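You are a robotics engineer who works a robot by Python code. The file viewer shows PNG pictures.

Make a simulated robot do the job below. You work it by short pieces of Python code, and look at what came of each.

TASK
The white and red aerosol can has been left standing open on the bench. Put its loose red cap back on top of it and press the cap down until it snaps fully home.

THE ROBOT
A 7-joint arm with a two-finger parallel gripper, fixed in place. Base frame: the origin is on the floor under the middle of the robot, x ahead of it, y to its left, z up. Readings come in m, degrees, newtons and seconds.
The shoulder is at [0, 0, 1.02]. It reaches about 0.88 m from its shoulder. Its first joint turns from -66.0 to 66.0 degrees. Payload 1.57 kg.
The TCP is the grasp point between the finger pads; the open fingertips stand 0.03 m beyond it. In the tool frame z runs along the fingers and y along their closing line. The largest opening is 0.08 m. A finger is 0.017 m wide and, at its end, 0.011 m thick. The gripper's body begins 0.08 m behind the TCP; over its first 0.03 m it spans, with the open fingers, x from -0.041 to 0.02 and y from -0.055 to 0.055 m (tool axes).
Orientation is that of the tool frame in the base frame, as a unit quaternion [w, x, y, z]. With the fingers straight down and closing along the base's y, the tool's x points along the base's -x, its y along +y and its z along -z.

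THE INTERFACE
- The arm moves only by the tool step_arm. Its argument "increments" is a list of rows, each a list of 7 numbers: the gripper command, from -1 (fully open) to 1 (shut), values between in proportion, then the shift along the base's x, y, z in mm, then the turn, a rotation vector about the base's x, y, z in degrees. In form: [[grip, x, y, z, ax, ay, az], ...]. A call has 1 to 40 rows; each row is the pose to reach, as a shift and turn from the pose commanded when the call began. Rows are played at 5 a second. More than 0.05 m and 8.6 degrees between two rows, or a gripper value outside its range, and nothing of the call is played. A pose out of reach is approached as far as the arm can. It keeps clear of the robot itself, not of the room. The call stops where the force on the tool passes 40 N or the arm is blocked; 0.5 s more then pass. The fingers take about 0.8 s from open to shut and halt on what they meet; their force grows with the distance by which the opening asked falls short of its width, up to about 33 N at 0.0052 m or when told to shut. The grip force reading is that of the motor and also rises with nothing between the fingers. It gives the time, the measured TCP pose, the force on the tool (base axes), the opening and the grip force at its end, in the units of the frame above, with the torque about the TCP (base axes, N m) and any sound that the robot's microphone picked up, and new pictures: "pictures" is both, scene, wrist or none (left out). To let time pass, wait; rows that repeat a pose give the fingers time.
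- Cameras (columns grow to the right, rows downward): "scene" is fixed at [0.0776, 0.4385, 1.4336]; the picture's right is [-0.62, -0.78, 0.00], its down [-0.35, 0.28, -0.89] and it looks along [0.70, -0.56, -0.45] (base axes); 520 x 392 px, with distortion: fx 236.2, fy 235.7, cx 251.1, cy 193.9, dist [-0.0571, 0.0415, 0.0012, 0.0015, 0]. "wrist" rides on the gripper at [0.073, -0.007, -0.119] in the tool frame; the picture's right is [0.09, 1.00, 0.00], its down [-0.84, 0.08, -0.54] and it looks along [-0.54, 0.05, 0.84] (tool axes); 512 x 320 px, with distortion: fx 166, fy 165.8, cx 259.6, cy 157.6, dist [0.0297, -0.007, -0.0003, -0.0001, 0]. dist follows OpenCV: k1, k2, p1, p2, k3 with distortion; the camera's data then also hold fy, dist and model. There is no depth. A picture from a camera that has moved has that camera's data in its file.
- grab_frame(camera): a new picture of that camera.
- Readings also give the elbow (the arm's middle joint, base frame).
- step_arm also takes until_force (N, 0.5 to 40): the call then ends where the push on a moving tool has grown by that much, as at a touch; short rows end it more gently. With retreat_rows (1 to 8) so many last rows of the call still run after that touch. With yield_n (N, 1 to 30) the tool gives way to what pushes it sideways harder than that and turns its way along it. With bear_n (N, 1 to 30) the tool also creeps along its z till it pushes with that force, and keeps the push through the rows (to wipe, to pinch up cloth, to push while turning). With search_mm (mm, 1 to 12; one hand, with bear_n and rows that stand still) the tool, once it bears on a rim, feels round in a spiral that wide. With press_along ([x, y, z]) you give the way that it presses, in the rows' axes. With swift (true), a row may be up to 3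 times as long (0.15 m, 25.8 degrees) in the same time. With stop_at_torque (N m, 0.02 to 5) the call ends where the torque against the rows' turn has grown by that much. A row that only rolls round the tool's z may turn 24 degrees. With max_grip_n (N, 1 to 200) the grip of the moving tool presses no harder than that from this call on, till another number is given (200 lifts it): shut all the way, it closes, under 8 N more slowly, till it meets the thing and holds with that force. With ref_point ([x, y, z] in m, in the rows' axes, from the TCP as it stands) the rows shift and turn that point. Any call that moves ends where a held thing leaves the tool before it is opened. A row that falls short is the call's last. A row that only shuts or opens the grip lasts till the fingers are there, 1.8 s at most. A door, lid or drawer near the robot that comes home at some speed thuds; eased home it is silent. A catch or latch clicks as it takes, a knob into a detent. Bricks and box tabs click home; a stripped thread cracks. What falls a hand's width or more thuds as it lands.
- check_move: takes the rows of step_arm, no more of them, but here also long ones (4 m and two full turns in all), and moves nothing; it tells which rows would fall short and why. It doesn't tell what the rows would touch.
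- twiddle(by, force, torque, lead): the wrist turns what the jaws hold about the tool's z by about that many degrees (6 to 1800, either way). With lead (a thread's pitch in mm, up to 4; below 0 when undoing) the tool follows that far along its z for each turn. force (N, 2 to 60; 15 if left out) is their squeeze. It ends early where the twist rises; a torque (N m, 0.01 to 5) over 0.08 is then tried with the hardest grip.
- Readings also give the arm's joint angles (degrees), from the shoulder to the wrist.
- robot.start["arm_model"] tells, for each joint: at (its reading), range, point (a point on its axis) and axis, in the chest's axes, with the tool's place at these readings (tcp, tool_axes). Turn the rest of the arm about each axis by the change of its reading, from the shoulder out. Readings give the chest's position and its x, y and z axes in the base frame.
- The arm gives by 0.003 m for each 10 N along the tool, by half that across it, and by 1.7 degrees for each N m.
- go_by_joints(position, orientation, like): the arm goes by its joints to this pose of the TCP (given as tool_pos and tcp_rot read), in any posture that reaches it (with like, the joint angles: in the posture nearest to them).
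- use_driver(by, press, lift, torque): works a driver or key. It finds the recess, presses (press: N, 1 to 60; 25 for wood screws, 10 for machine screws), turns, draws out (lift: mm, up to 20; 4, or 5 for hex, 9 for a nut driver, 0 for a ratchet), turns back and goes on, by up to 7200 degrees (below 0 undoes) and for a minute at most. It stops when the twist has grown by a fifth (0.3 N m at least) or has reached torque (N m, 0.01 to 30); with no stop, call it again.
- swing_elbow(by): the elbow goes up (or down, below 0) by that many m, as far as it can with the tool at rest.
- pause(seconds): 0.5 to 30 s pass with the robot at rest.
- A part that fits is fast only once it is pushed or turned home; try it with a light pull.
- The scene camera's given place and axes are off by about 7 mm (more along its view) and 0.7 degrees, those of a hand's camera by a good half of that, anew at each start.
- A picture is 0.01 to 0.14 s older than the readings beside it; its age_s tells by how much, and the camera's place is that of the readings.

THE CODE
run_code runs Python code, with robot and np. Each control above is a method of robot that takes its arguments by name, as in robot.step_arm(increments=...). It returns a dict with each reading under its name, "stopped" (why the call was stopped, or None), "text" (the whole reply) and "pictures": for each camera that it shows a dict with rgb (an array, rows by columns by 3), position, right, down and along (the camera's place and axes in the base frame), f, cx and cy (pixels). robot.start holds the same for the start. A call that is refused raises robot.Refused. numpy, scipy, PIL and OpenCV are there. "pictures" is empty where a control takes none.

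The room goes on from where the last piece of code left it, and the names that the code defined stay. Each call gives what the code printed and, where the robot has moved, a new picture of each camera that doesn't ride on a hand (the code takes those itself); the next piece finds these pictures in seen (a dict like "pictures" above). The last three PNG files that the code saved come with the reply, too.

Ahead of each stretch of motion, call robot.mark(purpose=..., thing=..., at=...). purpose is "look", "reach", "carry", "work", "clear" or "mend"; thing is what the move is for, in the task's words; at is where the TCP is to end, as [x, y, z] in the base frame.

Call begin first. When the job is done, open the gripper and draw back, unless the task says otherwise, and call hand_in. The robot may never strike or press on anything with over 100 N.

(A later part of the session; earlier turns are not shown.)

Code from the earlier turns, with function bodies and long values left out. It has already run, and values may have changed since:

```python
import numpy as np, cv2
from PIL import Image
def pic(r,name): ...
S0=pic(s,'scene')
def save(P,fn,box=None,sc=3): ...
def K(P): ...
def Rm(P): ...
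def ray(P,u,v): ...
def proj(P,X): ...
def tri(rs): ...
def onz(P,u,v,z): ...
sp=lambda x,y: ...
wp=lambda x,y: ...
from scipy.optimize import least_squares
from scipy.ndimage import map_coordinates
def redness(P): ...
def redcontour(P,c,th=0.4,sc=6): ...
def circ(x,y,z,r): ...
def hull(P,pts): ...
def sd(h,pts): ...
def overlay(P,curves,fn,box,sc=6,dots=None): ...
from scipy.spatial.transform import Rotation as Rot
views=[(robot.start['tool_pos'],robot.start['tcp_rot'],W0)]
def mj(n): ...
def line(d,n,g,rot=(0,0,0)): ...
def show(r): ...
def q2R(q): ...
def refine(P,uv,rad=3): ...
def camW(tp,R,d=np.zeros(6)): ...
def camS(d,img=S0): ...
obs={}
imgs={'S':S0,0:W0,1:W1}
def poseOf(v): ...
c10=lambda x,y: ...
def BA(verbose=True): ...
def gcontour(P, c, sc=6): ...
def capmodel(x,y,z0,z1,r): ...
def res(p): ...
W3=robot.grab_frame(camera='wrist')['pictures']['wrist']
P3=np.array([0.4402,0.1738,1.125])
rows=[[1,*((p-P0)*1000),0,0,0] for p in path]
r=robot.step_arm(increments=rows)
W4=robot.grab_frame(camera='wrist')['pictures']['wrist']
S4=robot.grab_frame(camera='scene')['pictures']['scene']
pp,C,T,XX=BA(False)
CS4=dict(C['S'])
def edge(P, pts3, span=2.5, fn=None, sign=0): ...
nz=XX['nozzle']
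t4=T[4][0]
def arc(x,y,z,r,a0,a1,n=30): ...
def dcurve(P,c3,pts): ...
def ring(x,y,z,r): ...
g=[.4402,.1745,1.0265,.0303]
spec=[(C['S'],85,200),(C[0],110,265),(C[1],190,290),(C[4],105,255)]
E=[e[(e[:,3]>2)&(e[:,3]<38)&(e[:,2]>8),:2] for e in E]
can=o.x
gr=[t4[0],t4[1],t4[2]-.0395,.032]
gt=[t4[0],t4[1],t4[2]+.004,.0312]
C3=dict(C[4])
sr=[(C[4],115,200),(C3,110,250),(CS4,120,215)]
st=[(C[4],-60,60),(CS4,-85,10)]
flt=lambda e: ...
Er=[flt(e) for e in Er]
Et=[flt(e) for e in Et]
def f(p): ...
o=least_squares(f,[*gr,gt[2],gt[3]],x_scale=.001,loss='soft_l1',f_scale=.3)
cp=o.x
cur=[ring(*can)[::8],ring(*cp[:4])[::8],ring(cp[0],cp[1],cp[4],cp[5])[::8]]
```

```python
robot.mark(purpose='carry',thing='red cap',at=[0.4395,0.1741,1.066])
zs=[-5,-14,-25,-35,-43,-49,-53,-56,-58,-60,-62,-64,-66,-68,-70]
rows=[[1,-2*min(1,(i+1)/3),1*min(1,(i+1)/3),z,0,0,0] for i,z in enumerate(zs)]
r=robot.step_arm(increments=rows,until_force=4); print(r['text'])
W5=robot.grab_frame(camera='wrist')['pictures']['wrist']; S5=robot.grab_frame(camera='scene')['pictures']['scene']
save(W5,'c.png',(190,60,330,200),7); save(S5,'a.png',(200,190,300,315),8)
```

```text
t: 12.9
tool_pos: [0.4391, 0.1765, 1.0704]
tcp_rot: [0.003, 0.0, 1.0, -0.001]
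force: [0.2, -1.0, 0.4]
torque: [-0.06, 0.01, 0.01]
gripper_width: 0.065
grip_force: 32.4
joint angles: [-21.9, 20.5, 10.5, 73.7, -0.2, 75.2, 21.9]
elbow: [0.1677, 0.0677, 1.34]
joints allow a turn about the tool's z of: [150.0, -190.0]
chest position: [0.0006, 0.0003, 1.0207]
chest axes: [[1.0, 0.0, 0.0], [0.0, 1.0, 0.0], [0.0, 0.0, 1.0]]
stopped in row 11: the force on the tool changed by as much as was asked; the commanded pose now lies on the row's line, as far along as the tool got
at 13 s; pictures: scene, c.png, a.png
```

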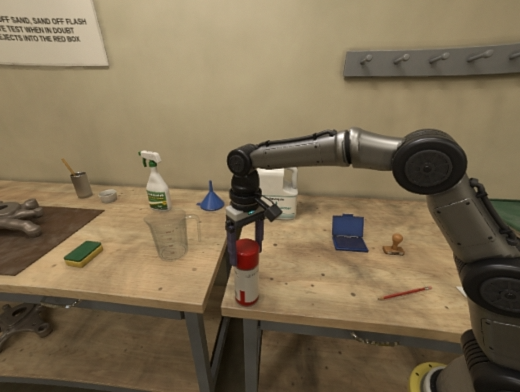

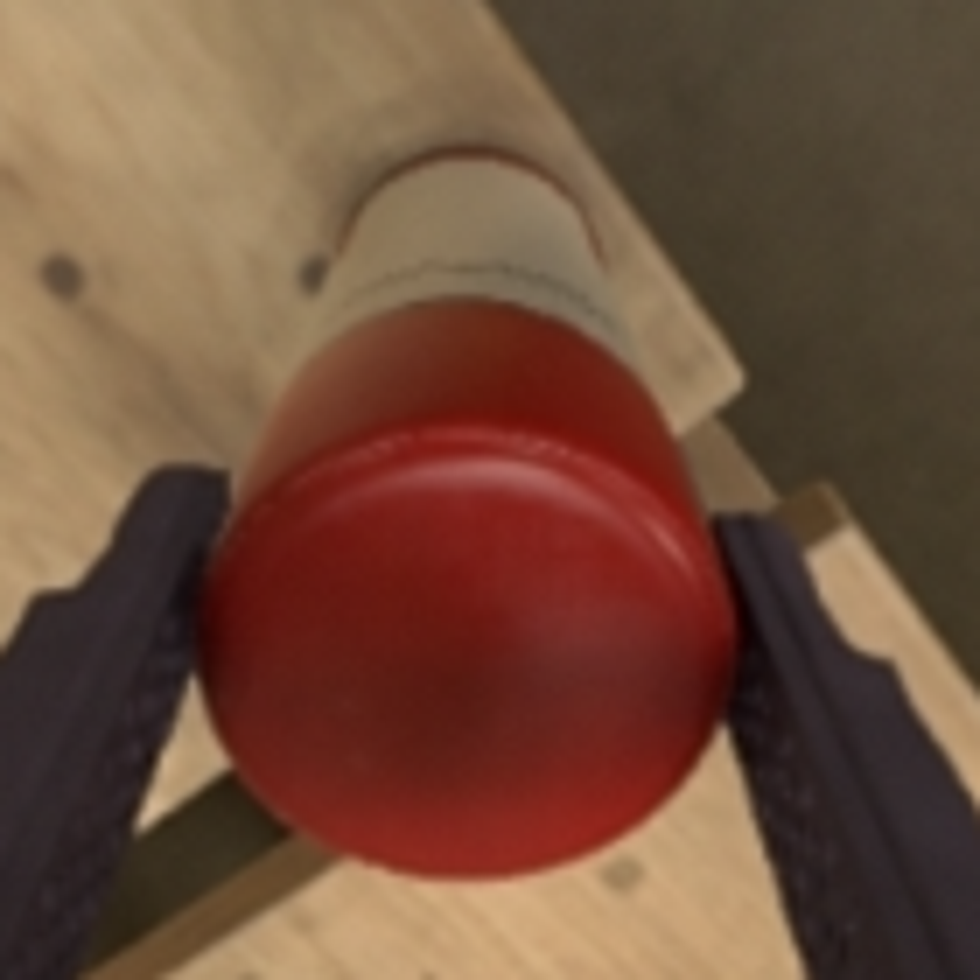

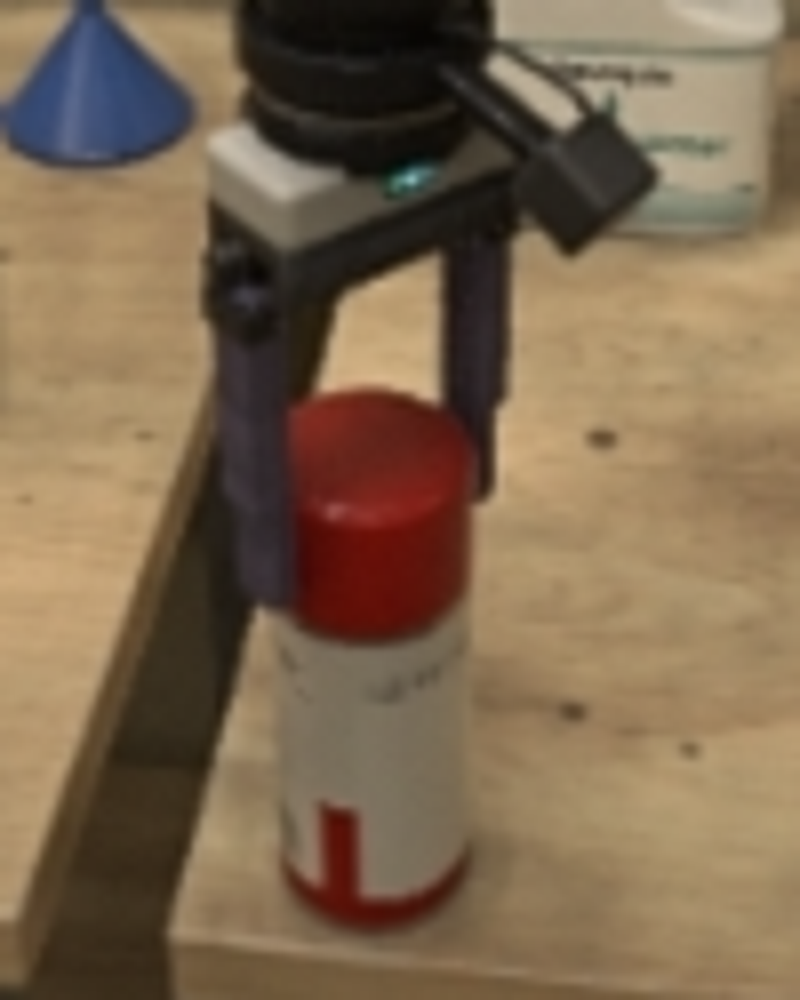

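```python
views.append((r['tool_pos'],r['tcp_rot'],W5)); imgs[5]=W5
print(poseOf(5)[0], Rot.from_matrix(poseOf(5)[1]@np.diag([-1,1,-1])).as_rotvec(degrees=True))
c5=camW(*poseOf(5),pp[6:12])
for k in('k2','k3','k4','k5','k12','k7','k11'):
    uv=proj(c5,XX[k])[0]
    if uv[1]<8 or uv[0]<8: continue
    n=refine(W5,uv,8 if k in('k2','k11','k7') else 6.5); print(k,uv.round(1),np.round(n,1))
    if np.hypot(*(np.array(n)-uv))<2.5: obs[k][5]=n
pp,C,T,XX=BA(False); print(T[5][0],T[4][0])
box=(225,235,270,312)
ims=[np.array(Image.fromarray(P['rgb']).crop(box).resize((45*10,77*10),Image.BICUBIC)) for P in(S0,S4,S5)]
Image.fromarray(np.hstack(ims)).save('a.png')
def shift(A,B,box):
    a=A['rgb'][box[1]:box[3],box[0]:box[2]].astype(float)
    Y,X=np.mgrid[box[1]:box[3],box[0]:box[2]]
    def f(p): return np.concatenate([(map_coordinates(B['rgb'][...,c].astype(float),[Y+p[1],X+p[0]],order=3)*p[2]-a[...,c]).ravel() for c in range(3)])
    return least_squares(f,[0.01,0.01,1],diff_step=.01).x
print(shift(S4,S5,(232,288,262,308)),shift(S0,S4,(232,288,262,308)),shift(S4,S5,(234,272,260,282)))
t5=T[5][0]
cur=[ring(can[0],can[1],pp[12],.032)[::8],ring(*can)[::8],ring(can[0],can[1],1.005,.032)[::8]]
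overlay(C[5],cur,'b.png',(205,65,310,195),9)
```

```text
[0.43910994 0.17613538 1.07079225] [-0.21674007 -0.16435847  0.1715733 ]
k2 [88. 22.] [88.  22.1]
k3 [132.7  21.7] [132.9  21.6]
k4 [181.2  70.8] [181.6  70.7]
k5 [198.3  99.4] [198.6  99.3]
k12 [64.8 67.9] [64.7 68.2]
k11 [142.4 149.8] [142.5 150.2]
scene [-0.0003  0.0027  0.0002] [-0.12 -0.23  0.39] wrist [-0.0012  0.002   0.0018] [-0.57 -0.09 -0.21] z 0.8988
[[-0.0001  0.0004 -0.     -0.0003  0.0001  0.0009]
 [ 0.0002  0.0008  0.0002  0.0015 -0.0004 -0.0001]
 [ 0.     -0.0003  0.0003 -0.0003 -0.0001 -0.0002]
 [-0.0002 -0.0003 -0.0004 -0.0001  0.0001 -0.0001]
 [ 0.     -0.0002  0.0002 -0.0005  0.0002  0.0002]
 [ 0.0001 -0.0004 -0.0003  0.0004  0.0001 -0.0005]]
[0.4391804  0.17576463 1.07050486] [0.44143805 0.17328297 1.12627282]
[-0.01460371  0.16934636  1.01569292] [ 1.83454689e-02 -3.50909450e-04  1.02274200e+00] [0.40821489 0.35078378 1.01652919]
at 13 s; pictures: a.png, b.png
```

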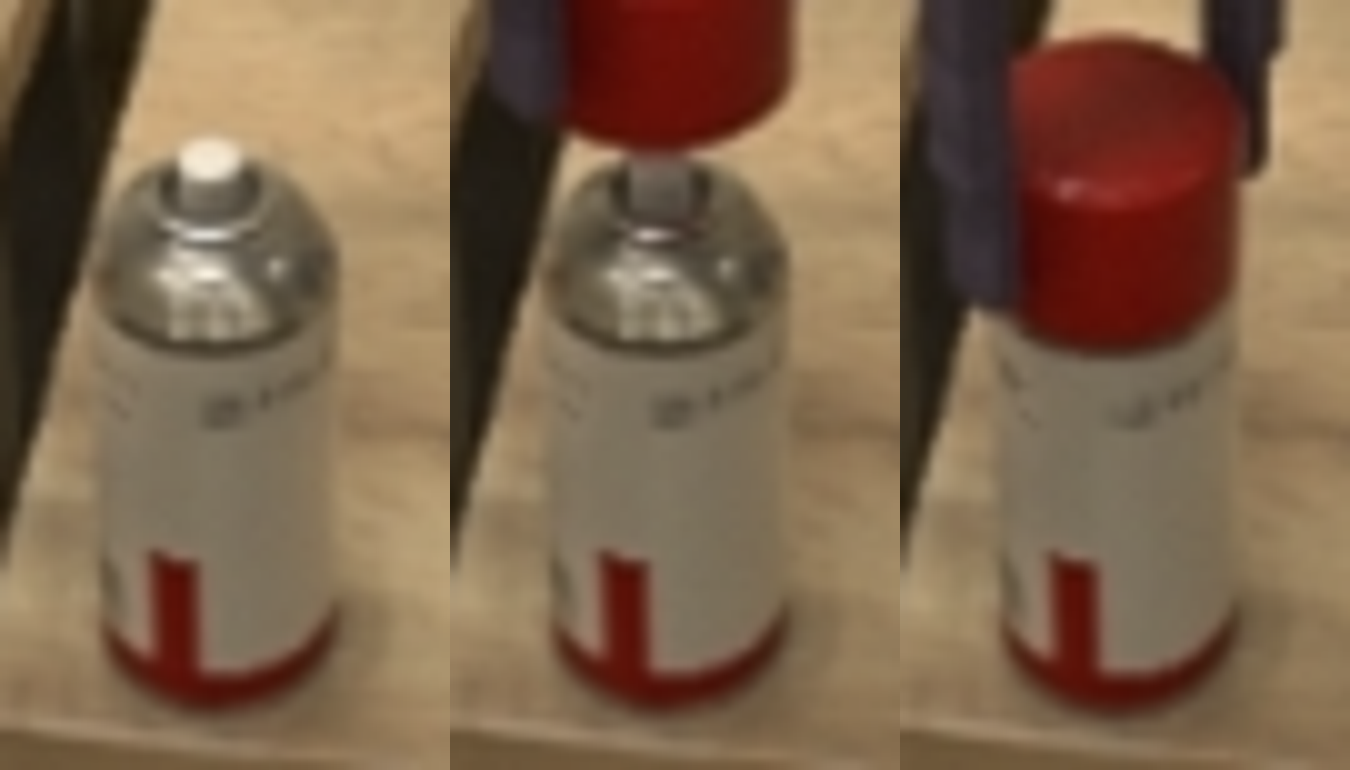

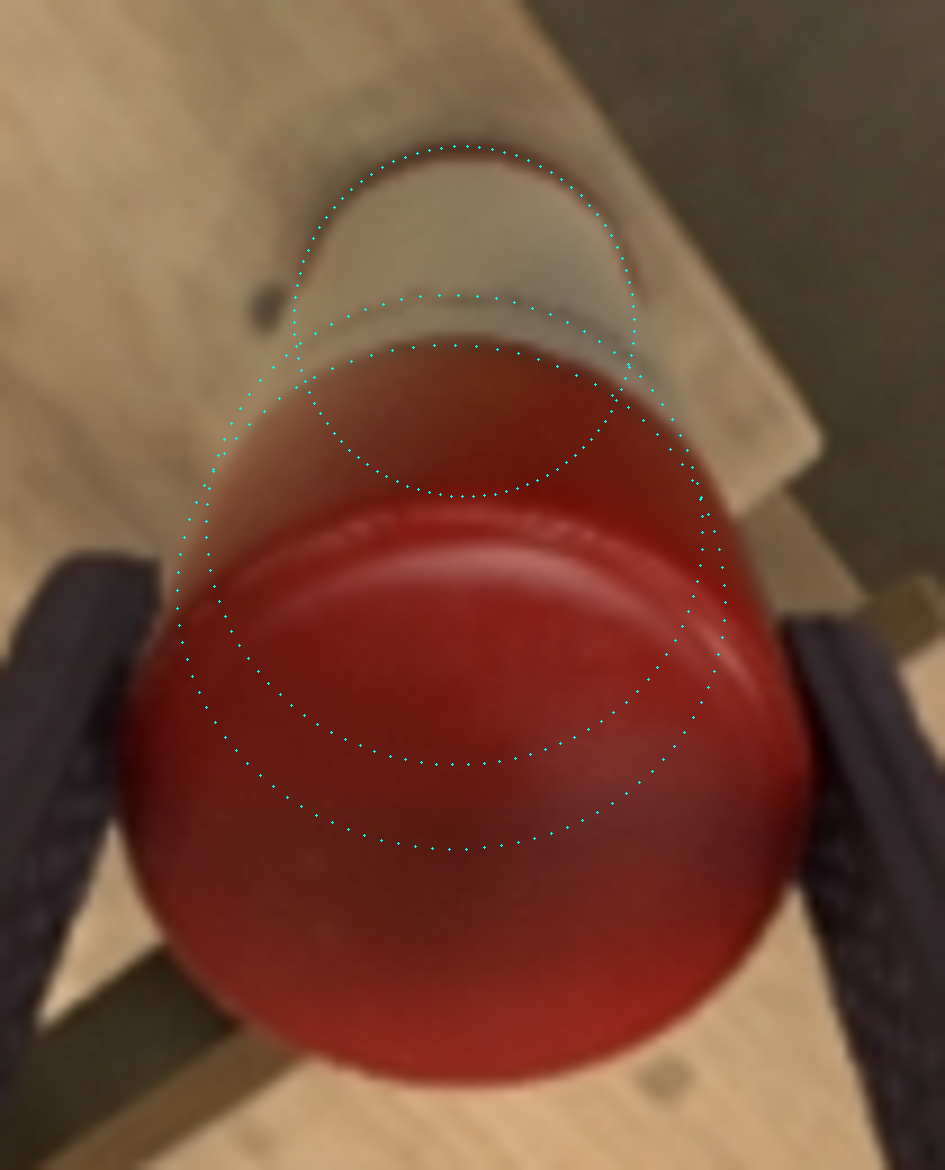

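```python
robot.mark(purpose='work',thing='red cap',at=[0.4393,0.1752,1.064])
rows=[[1,0,-0.6*min(1,(i+1)/2),-1.5*(i+1),0,0,0] for i in range(13)]
r=robot.step_arm(increments=rows,until_force=30); print(r['text'])
W6=robot.grab_frame(camera='wrist')['pictures']['wrist']; S6=robot.grab_frame(camera='scene')['pictures']['scene']
save(W6,'c.png',(190,60,330,200),7)
ims=[np.array(Image.fromarray(P['rgb']).crop(box).resize((45*10,77*10),Image.BICUBIC)) for P in(S0,S5,S6)]
Image.fromarray(np.hstack(ims)).save('a.png')
```

```text
t: 15.7
tool_pos: [0.4411, 0.1752, 1.0691]
tcp_rot: [0.002, -0.001, 1.0, 0.002]
force: [-0.8, -1.3, 30.9]
torque: [-0.25, 0.43, -0.02]
gripper_width: 0.065
grip_force: 32.2
joint angles: [-21.7, 20.5, 10.6, 73.7, 0.0, 74.9, 21.7]
elbow: [0.1707, 0.0691, 1.3372]
joints allow a turn about the tool's z of: [150.0, -190.0]
chest position: [0.0003, 0.0002, 1.0207]
chest axes: [[1.0, 0.0, 0.0003], [0.0, 1.0, 0.0002], [-0.0003, -0.0002, 1.0]]
heard: snap
at 16 s; pictures: scene, c.png, a.png
```

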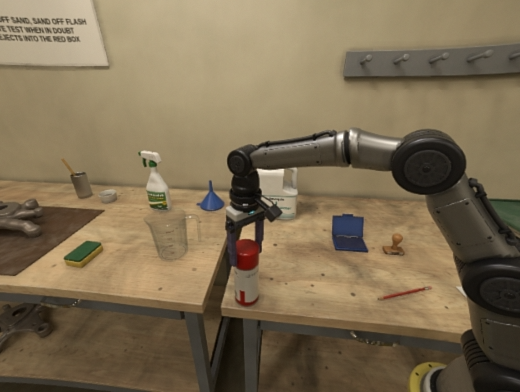

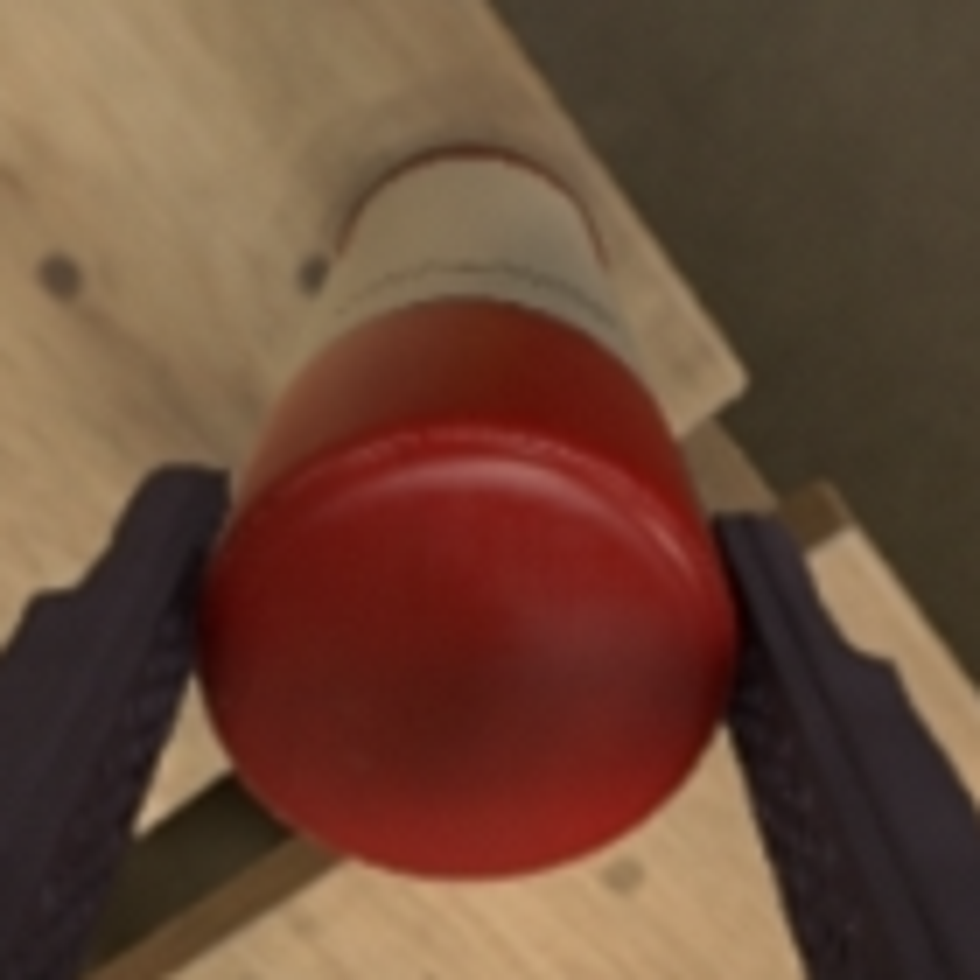

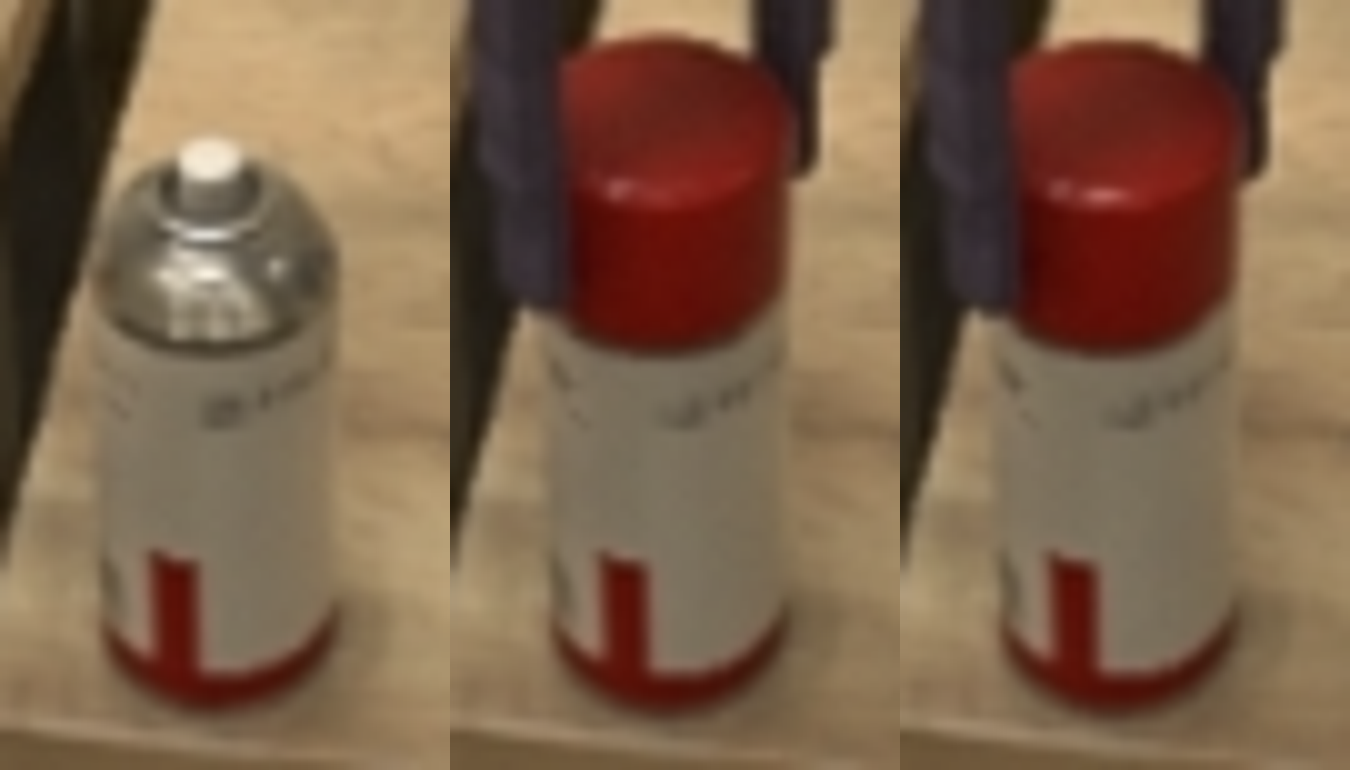

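```python
robot.mark(purpose='work',thing='red cap',at=[0.4395,0.1753,1.073])
rows=[[1,0,0,z,0,0,0] for z in (4,10,15,18.5,21,22.5,23,23,23)]
r=robot.step_arm(increments=rows); print(r['text'])
W7=robot.grab_frame(camera='wrist')['pictures']['wrist']; S7=robot.grab_frame(camera='scene')['pictures']['scene']
save(W7,'c.png',(190,60,330,200),7)
ims=[np.array(Image.fromarray(P['rgb']).crop(box).resize((45*10,77*10),Image.BICUBIC)) for P in(S0,S6,S7)]
Image.fromarray(np.hstack(ims)).save('a.png')
print('can',shift(S6,S7,(232,288,262,308)),'cap',shift(S6,S7,(240,237,256,258)),'rim',shift(S6,S7,(238,264,256,280)))
```

```text
t: 17.6
tool_pos: [0.4395, 0.1744, 1.0727]
tcp_rot: [-0.001, 0.0, 1.0, 0.0]
force: [-0.5, -0.6, -3.9]
mean force: [0.38, 0.08, -3.7]
torque: [0.04, -0.01, 0.02]
gripper_width: 0.065
grip_force: 31.7
joint angles: [-21.7, 20.4, 10.3, 73.4, 0.1, 75.9, 21.7]
elbow: [0.1724, 0.0692, 1.3368]
joints allow a turn about the tool's z of: [150.0, -190.0]
chest position: [0.0006, 0.0003, 1.0207]
chest axes: [[1.0, 0.0, 0.0], [0.0, 1.0, 0.0], [0.0, 0.0, 1.0]]
can [ 0.83136995 -0.21038647  1.004499  ] cap [ 0.68068824 -0.88623673  1.01242335] rim [ 1.01361869 -0.72327186  0.99188544]
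at 18 s; pictures: scene, c.png, a.png
```

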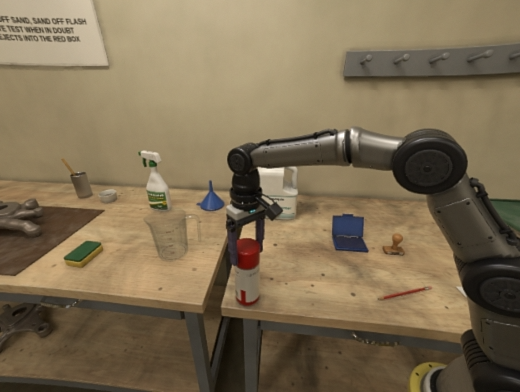

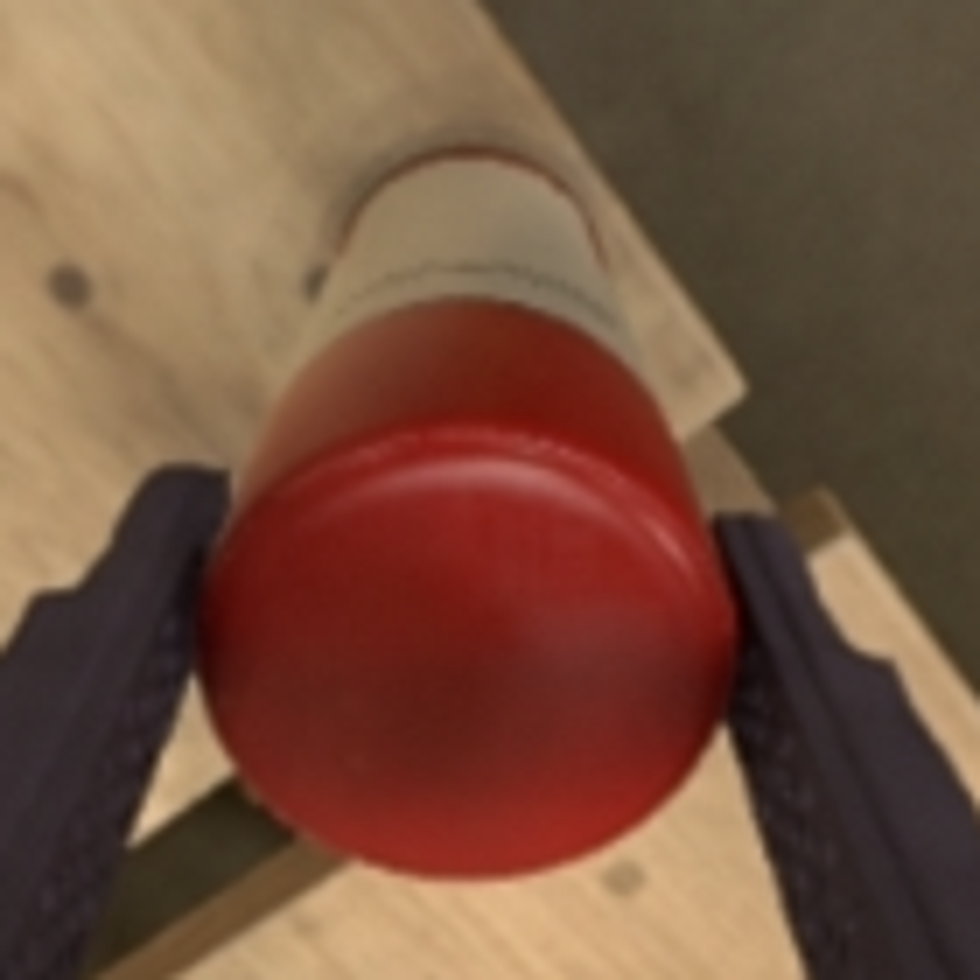

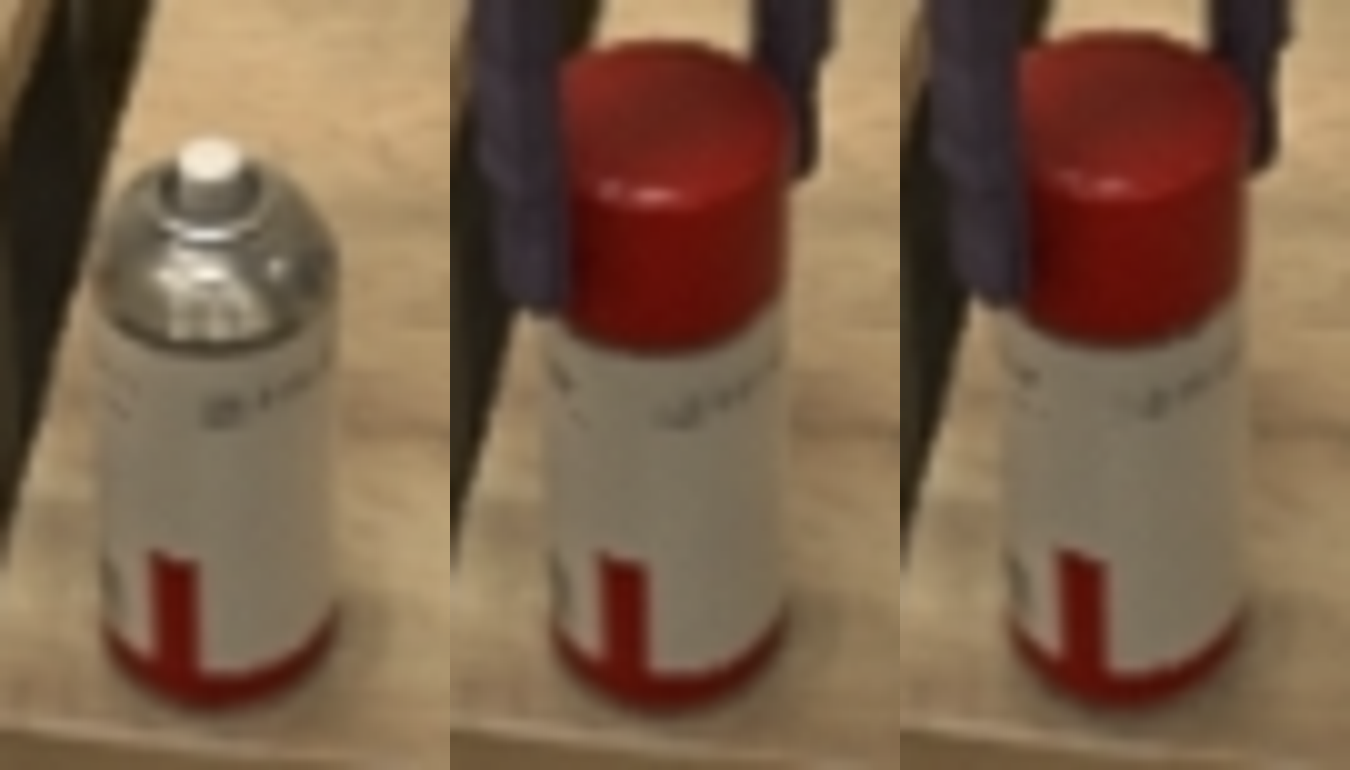

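```python
robot.mark(purpose='carry',thing='aerosol can',at=[0.4395,0.1747,1.0695])
r=robot.step_arm(increments=[[1,0,0,z,0,0,0] for z in (-1.8,-3.6,-4.8)]); show(r)
if r['force'][2]>-1.8:
    robot.mark(purpose='clear',thing='red cap',at=[0.4195,0.1647,1.19])
    r=robot.step_arm(increments=[[-1,0,0,0,0,0,0]]); show(r)
    if r['gripper_width']>0.078:
        s=mj(8); rows=[[-1,-20*max(0,(a-.5)*2),-10*max(0,(a-.5)*2),120*a,0,0,0] for a in s]
        r=robot.step_arm(increments=rows); print(r['text'])
W8=robot.grab_frame(camera='wrist')['pictures']['wrist']; S8=robot.grab_frame(camera='scene')['pictures']['scene']
save(W8,'c.png',None,3)
ims=[np.array(Image.fromarray(P['rgb']).crop(box).resize((45*10,77*10),Image.BICUBIC)) for P in(S0,S6,S8)]
Image.fromarray(np.hstack(ims)).save('a.png')
print('can',shift(S0,S8,(232,288,262,308)))
```

```text
{'stopped': None, 't': 18.4, 'tool_pos': [0.4384, 0.1744, 1.0697], 'tcp_rot': [0.0, 0.0, 1.0, 0.0], 'force': [-1.0, 0.2, -0.7], 'torque': [0.0, 0.01, 0.01], 'gripper_width': 0.065, 'grip_force': 32.3}
{'stopped': None, 't': 19.0, 'tool_pos': [0.4388, 0.1747, 1.0702], 'tcp_rot': [0.0, 0.0, 1.0, 0.0], 'force': [0.5, 0.1, 0.7], 'torque': [0.01, 0.0, -0.02], 'gripper_width': 0.0797, 'grip_force': 0.0}
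t: 21.0
tool_pos: [0.4192, 0.1657, 1.1896]
tcp_rot: [-0.001, 0.0, 1.0, 0.0]
force: [0.1, 0.4, 0.4]
torque: [-0.04, 0.01, -0.03]
gripper_width: 0.0797
grip_force: 0.0
joint angles: [-21.5, 21.2, 1.6, 61.2, 0.1, 96.1, 21.5]
elbow: [0.1538, 0.0608, 1.3513]
joints allow a turn about the tool's z of: [150.0, -190.0]
chest position: [0.0006, 0.0003, 1.0207]
chest axes: [[1.0, 0.0, 0.0], [0.0, 1.0, 0.0], [0.0, 0.0, 1.0]]
can [0.30849349 0.64099124 1.01624488]
at 21 s; pictures: scene, c.png, a.png
```

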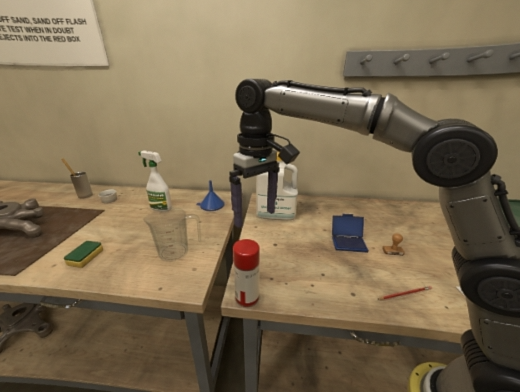

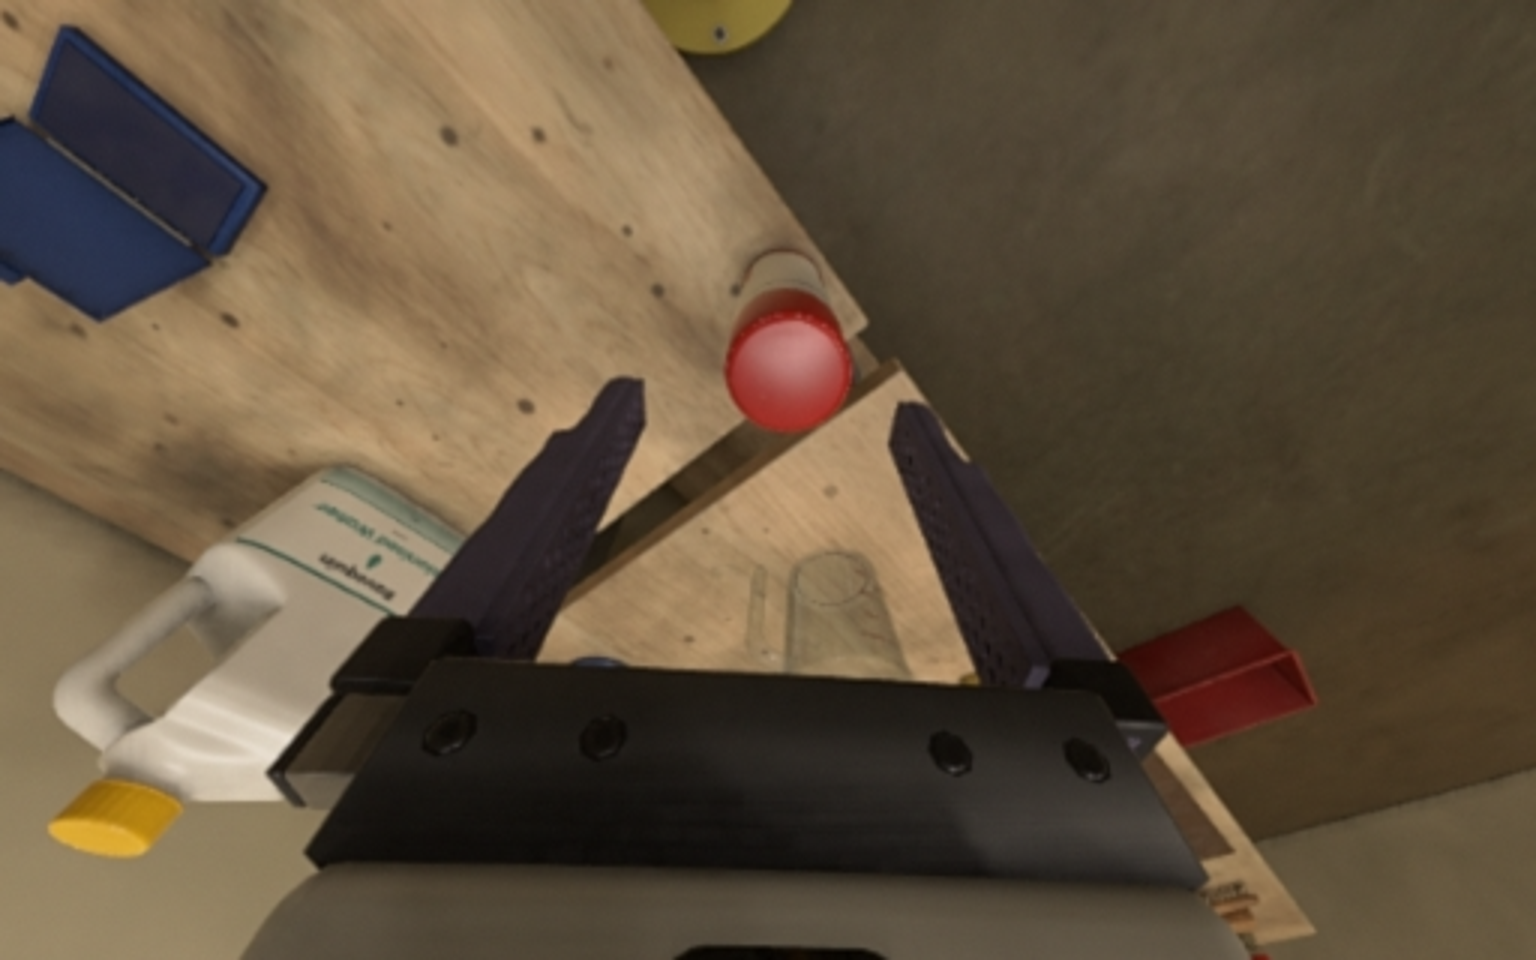

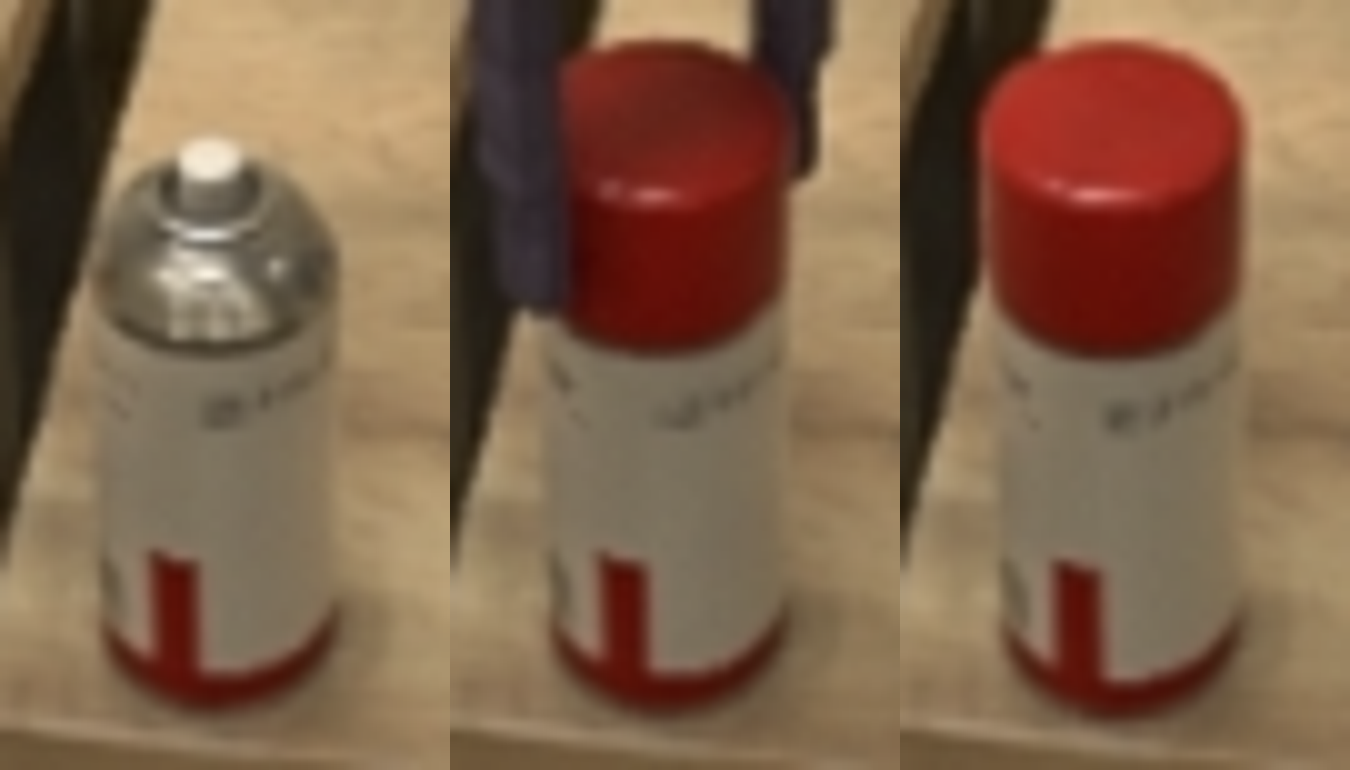

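Request:
hand_in()

```text
Handed in.
```

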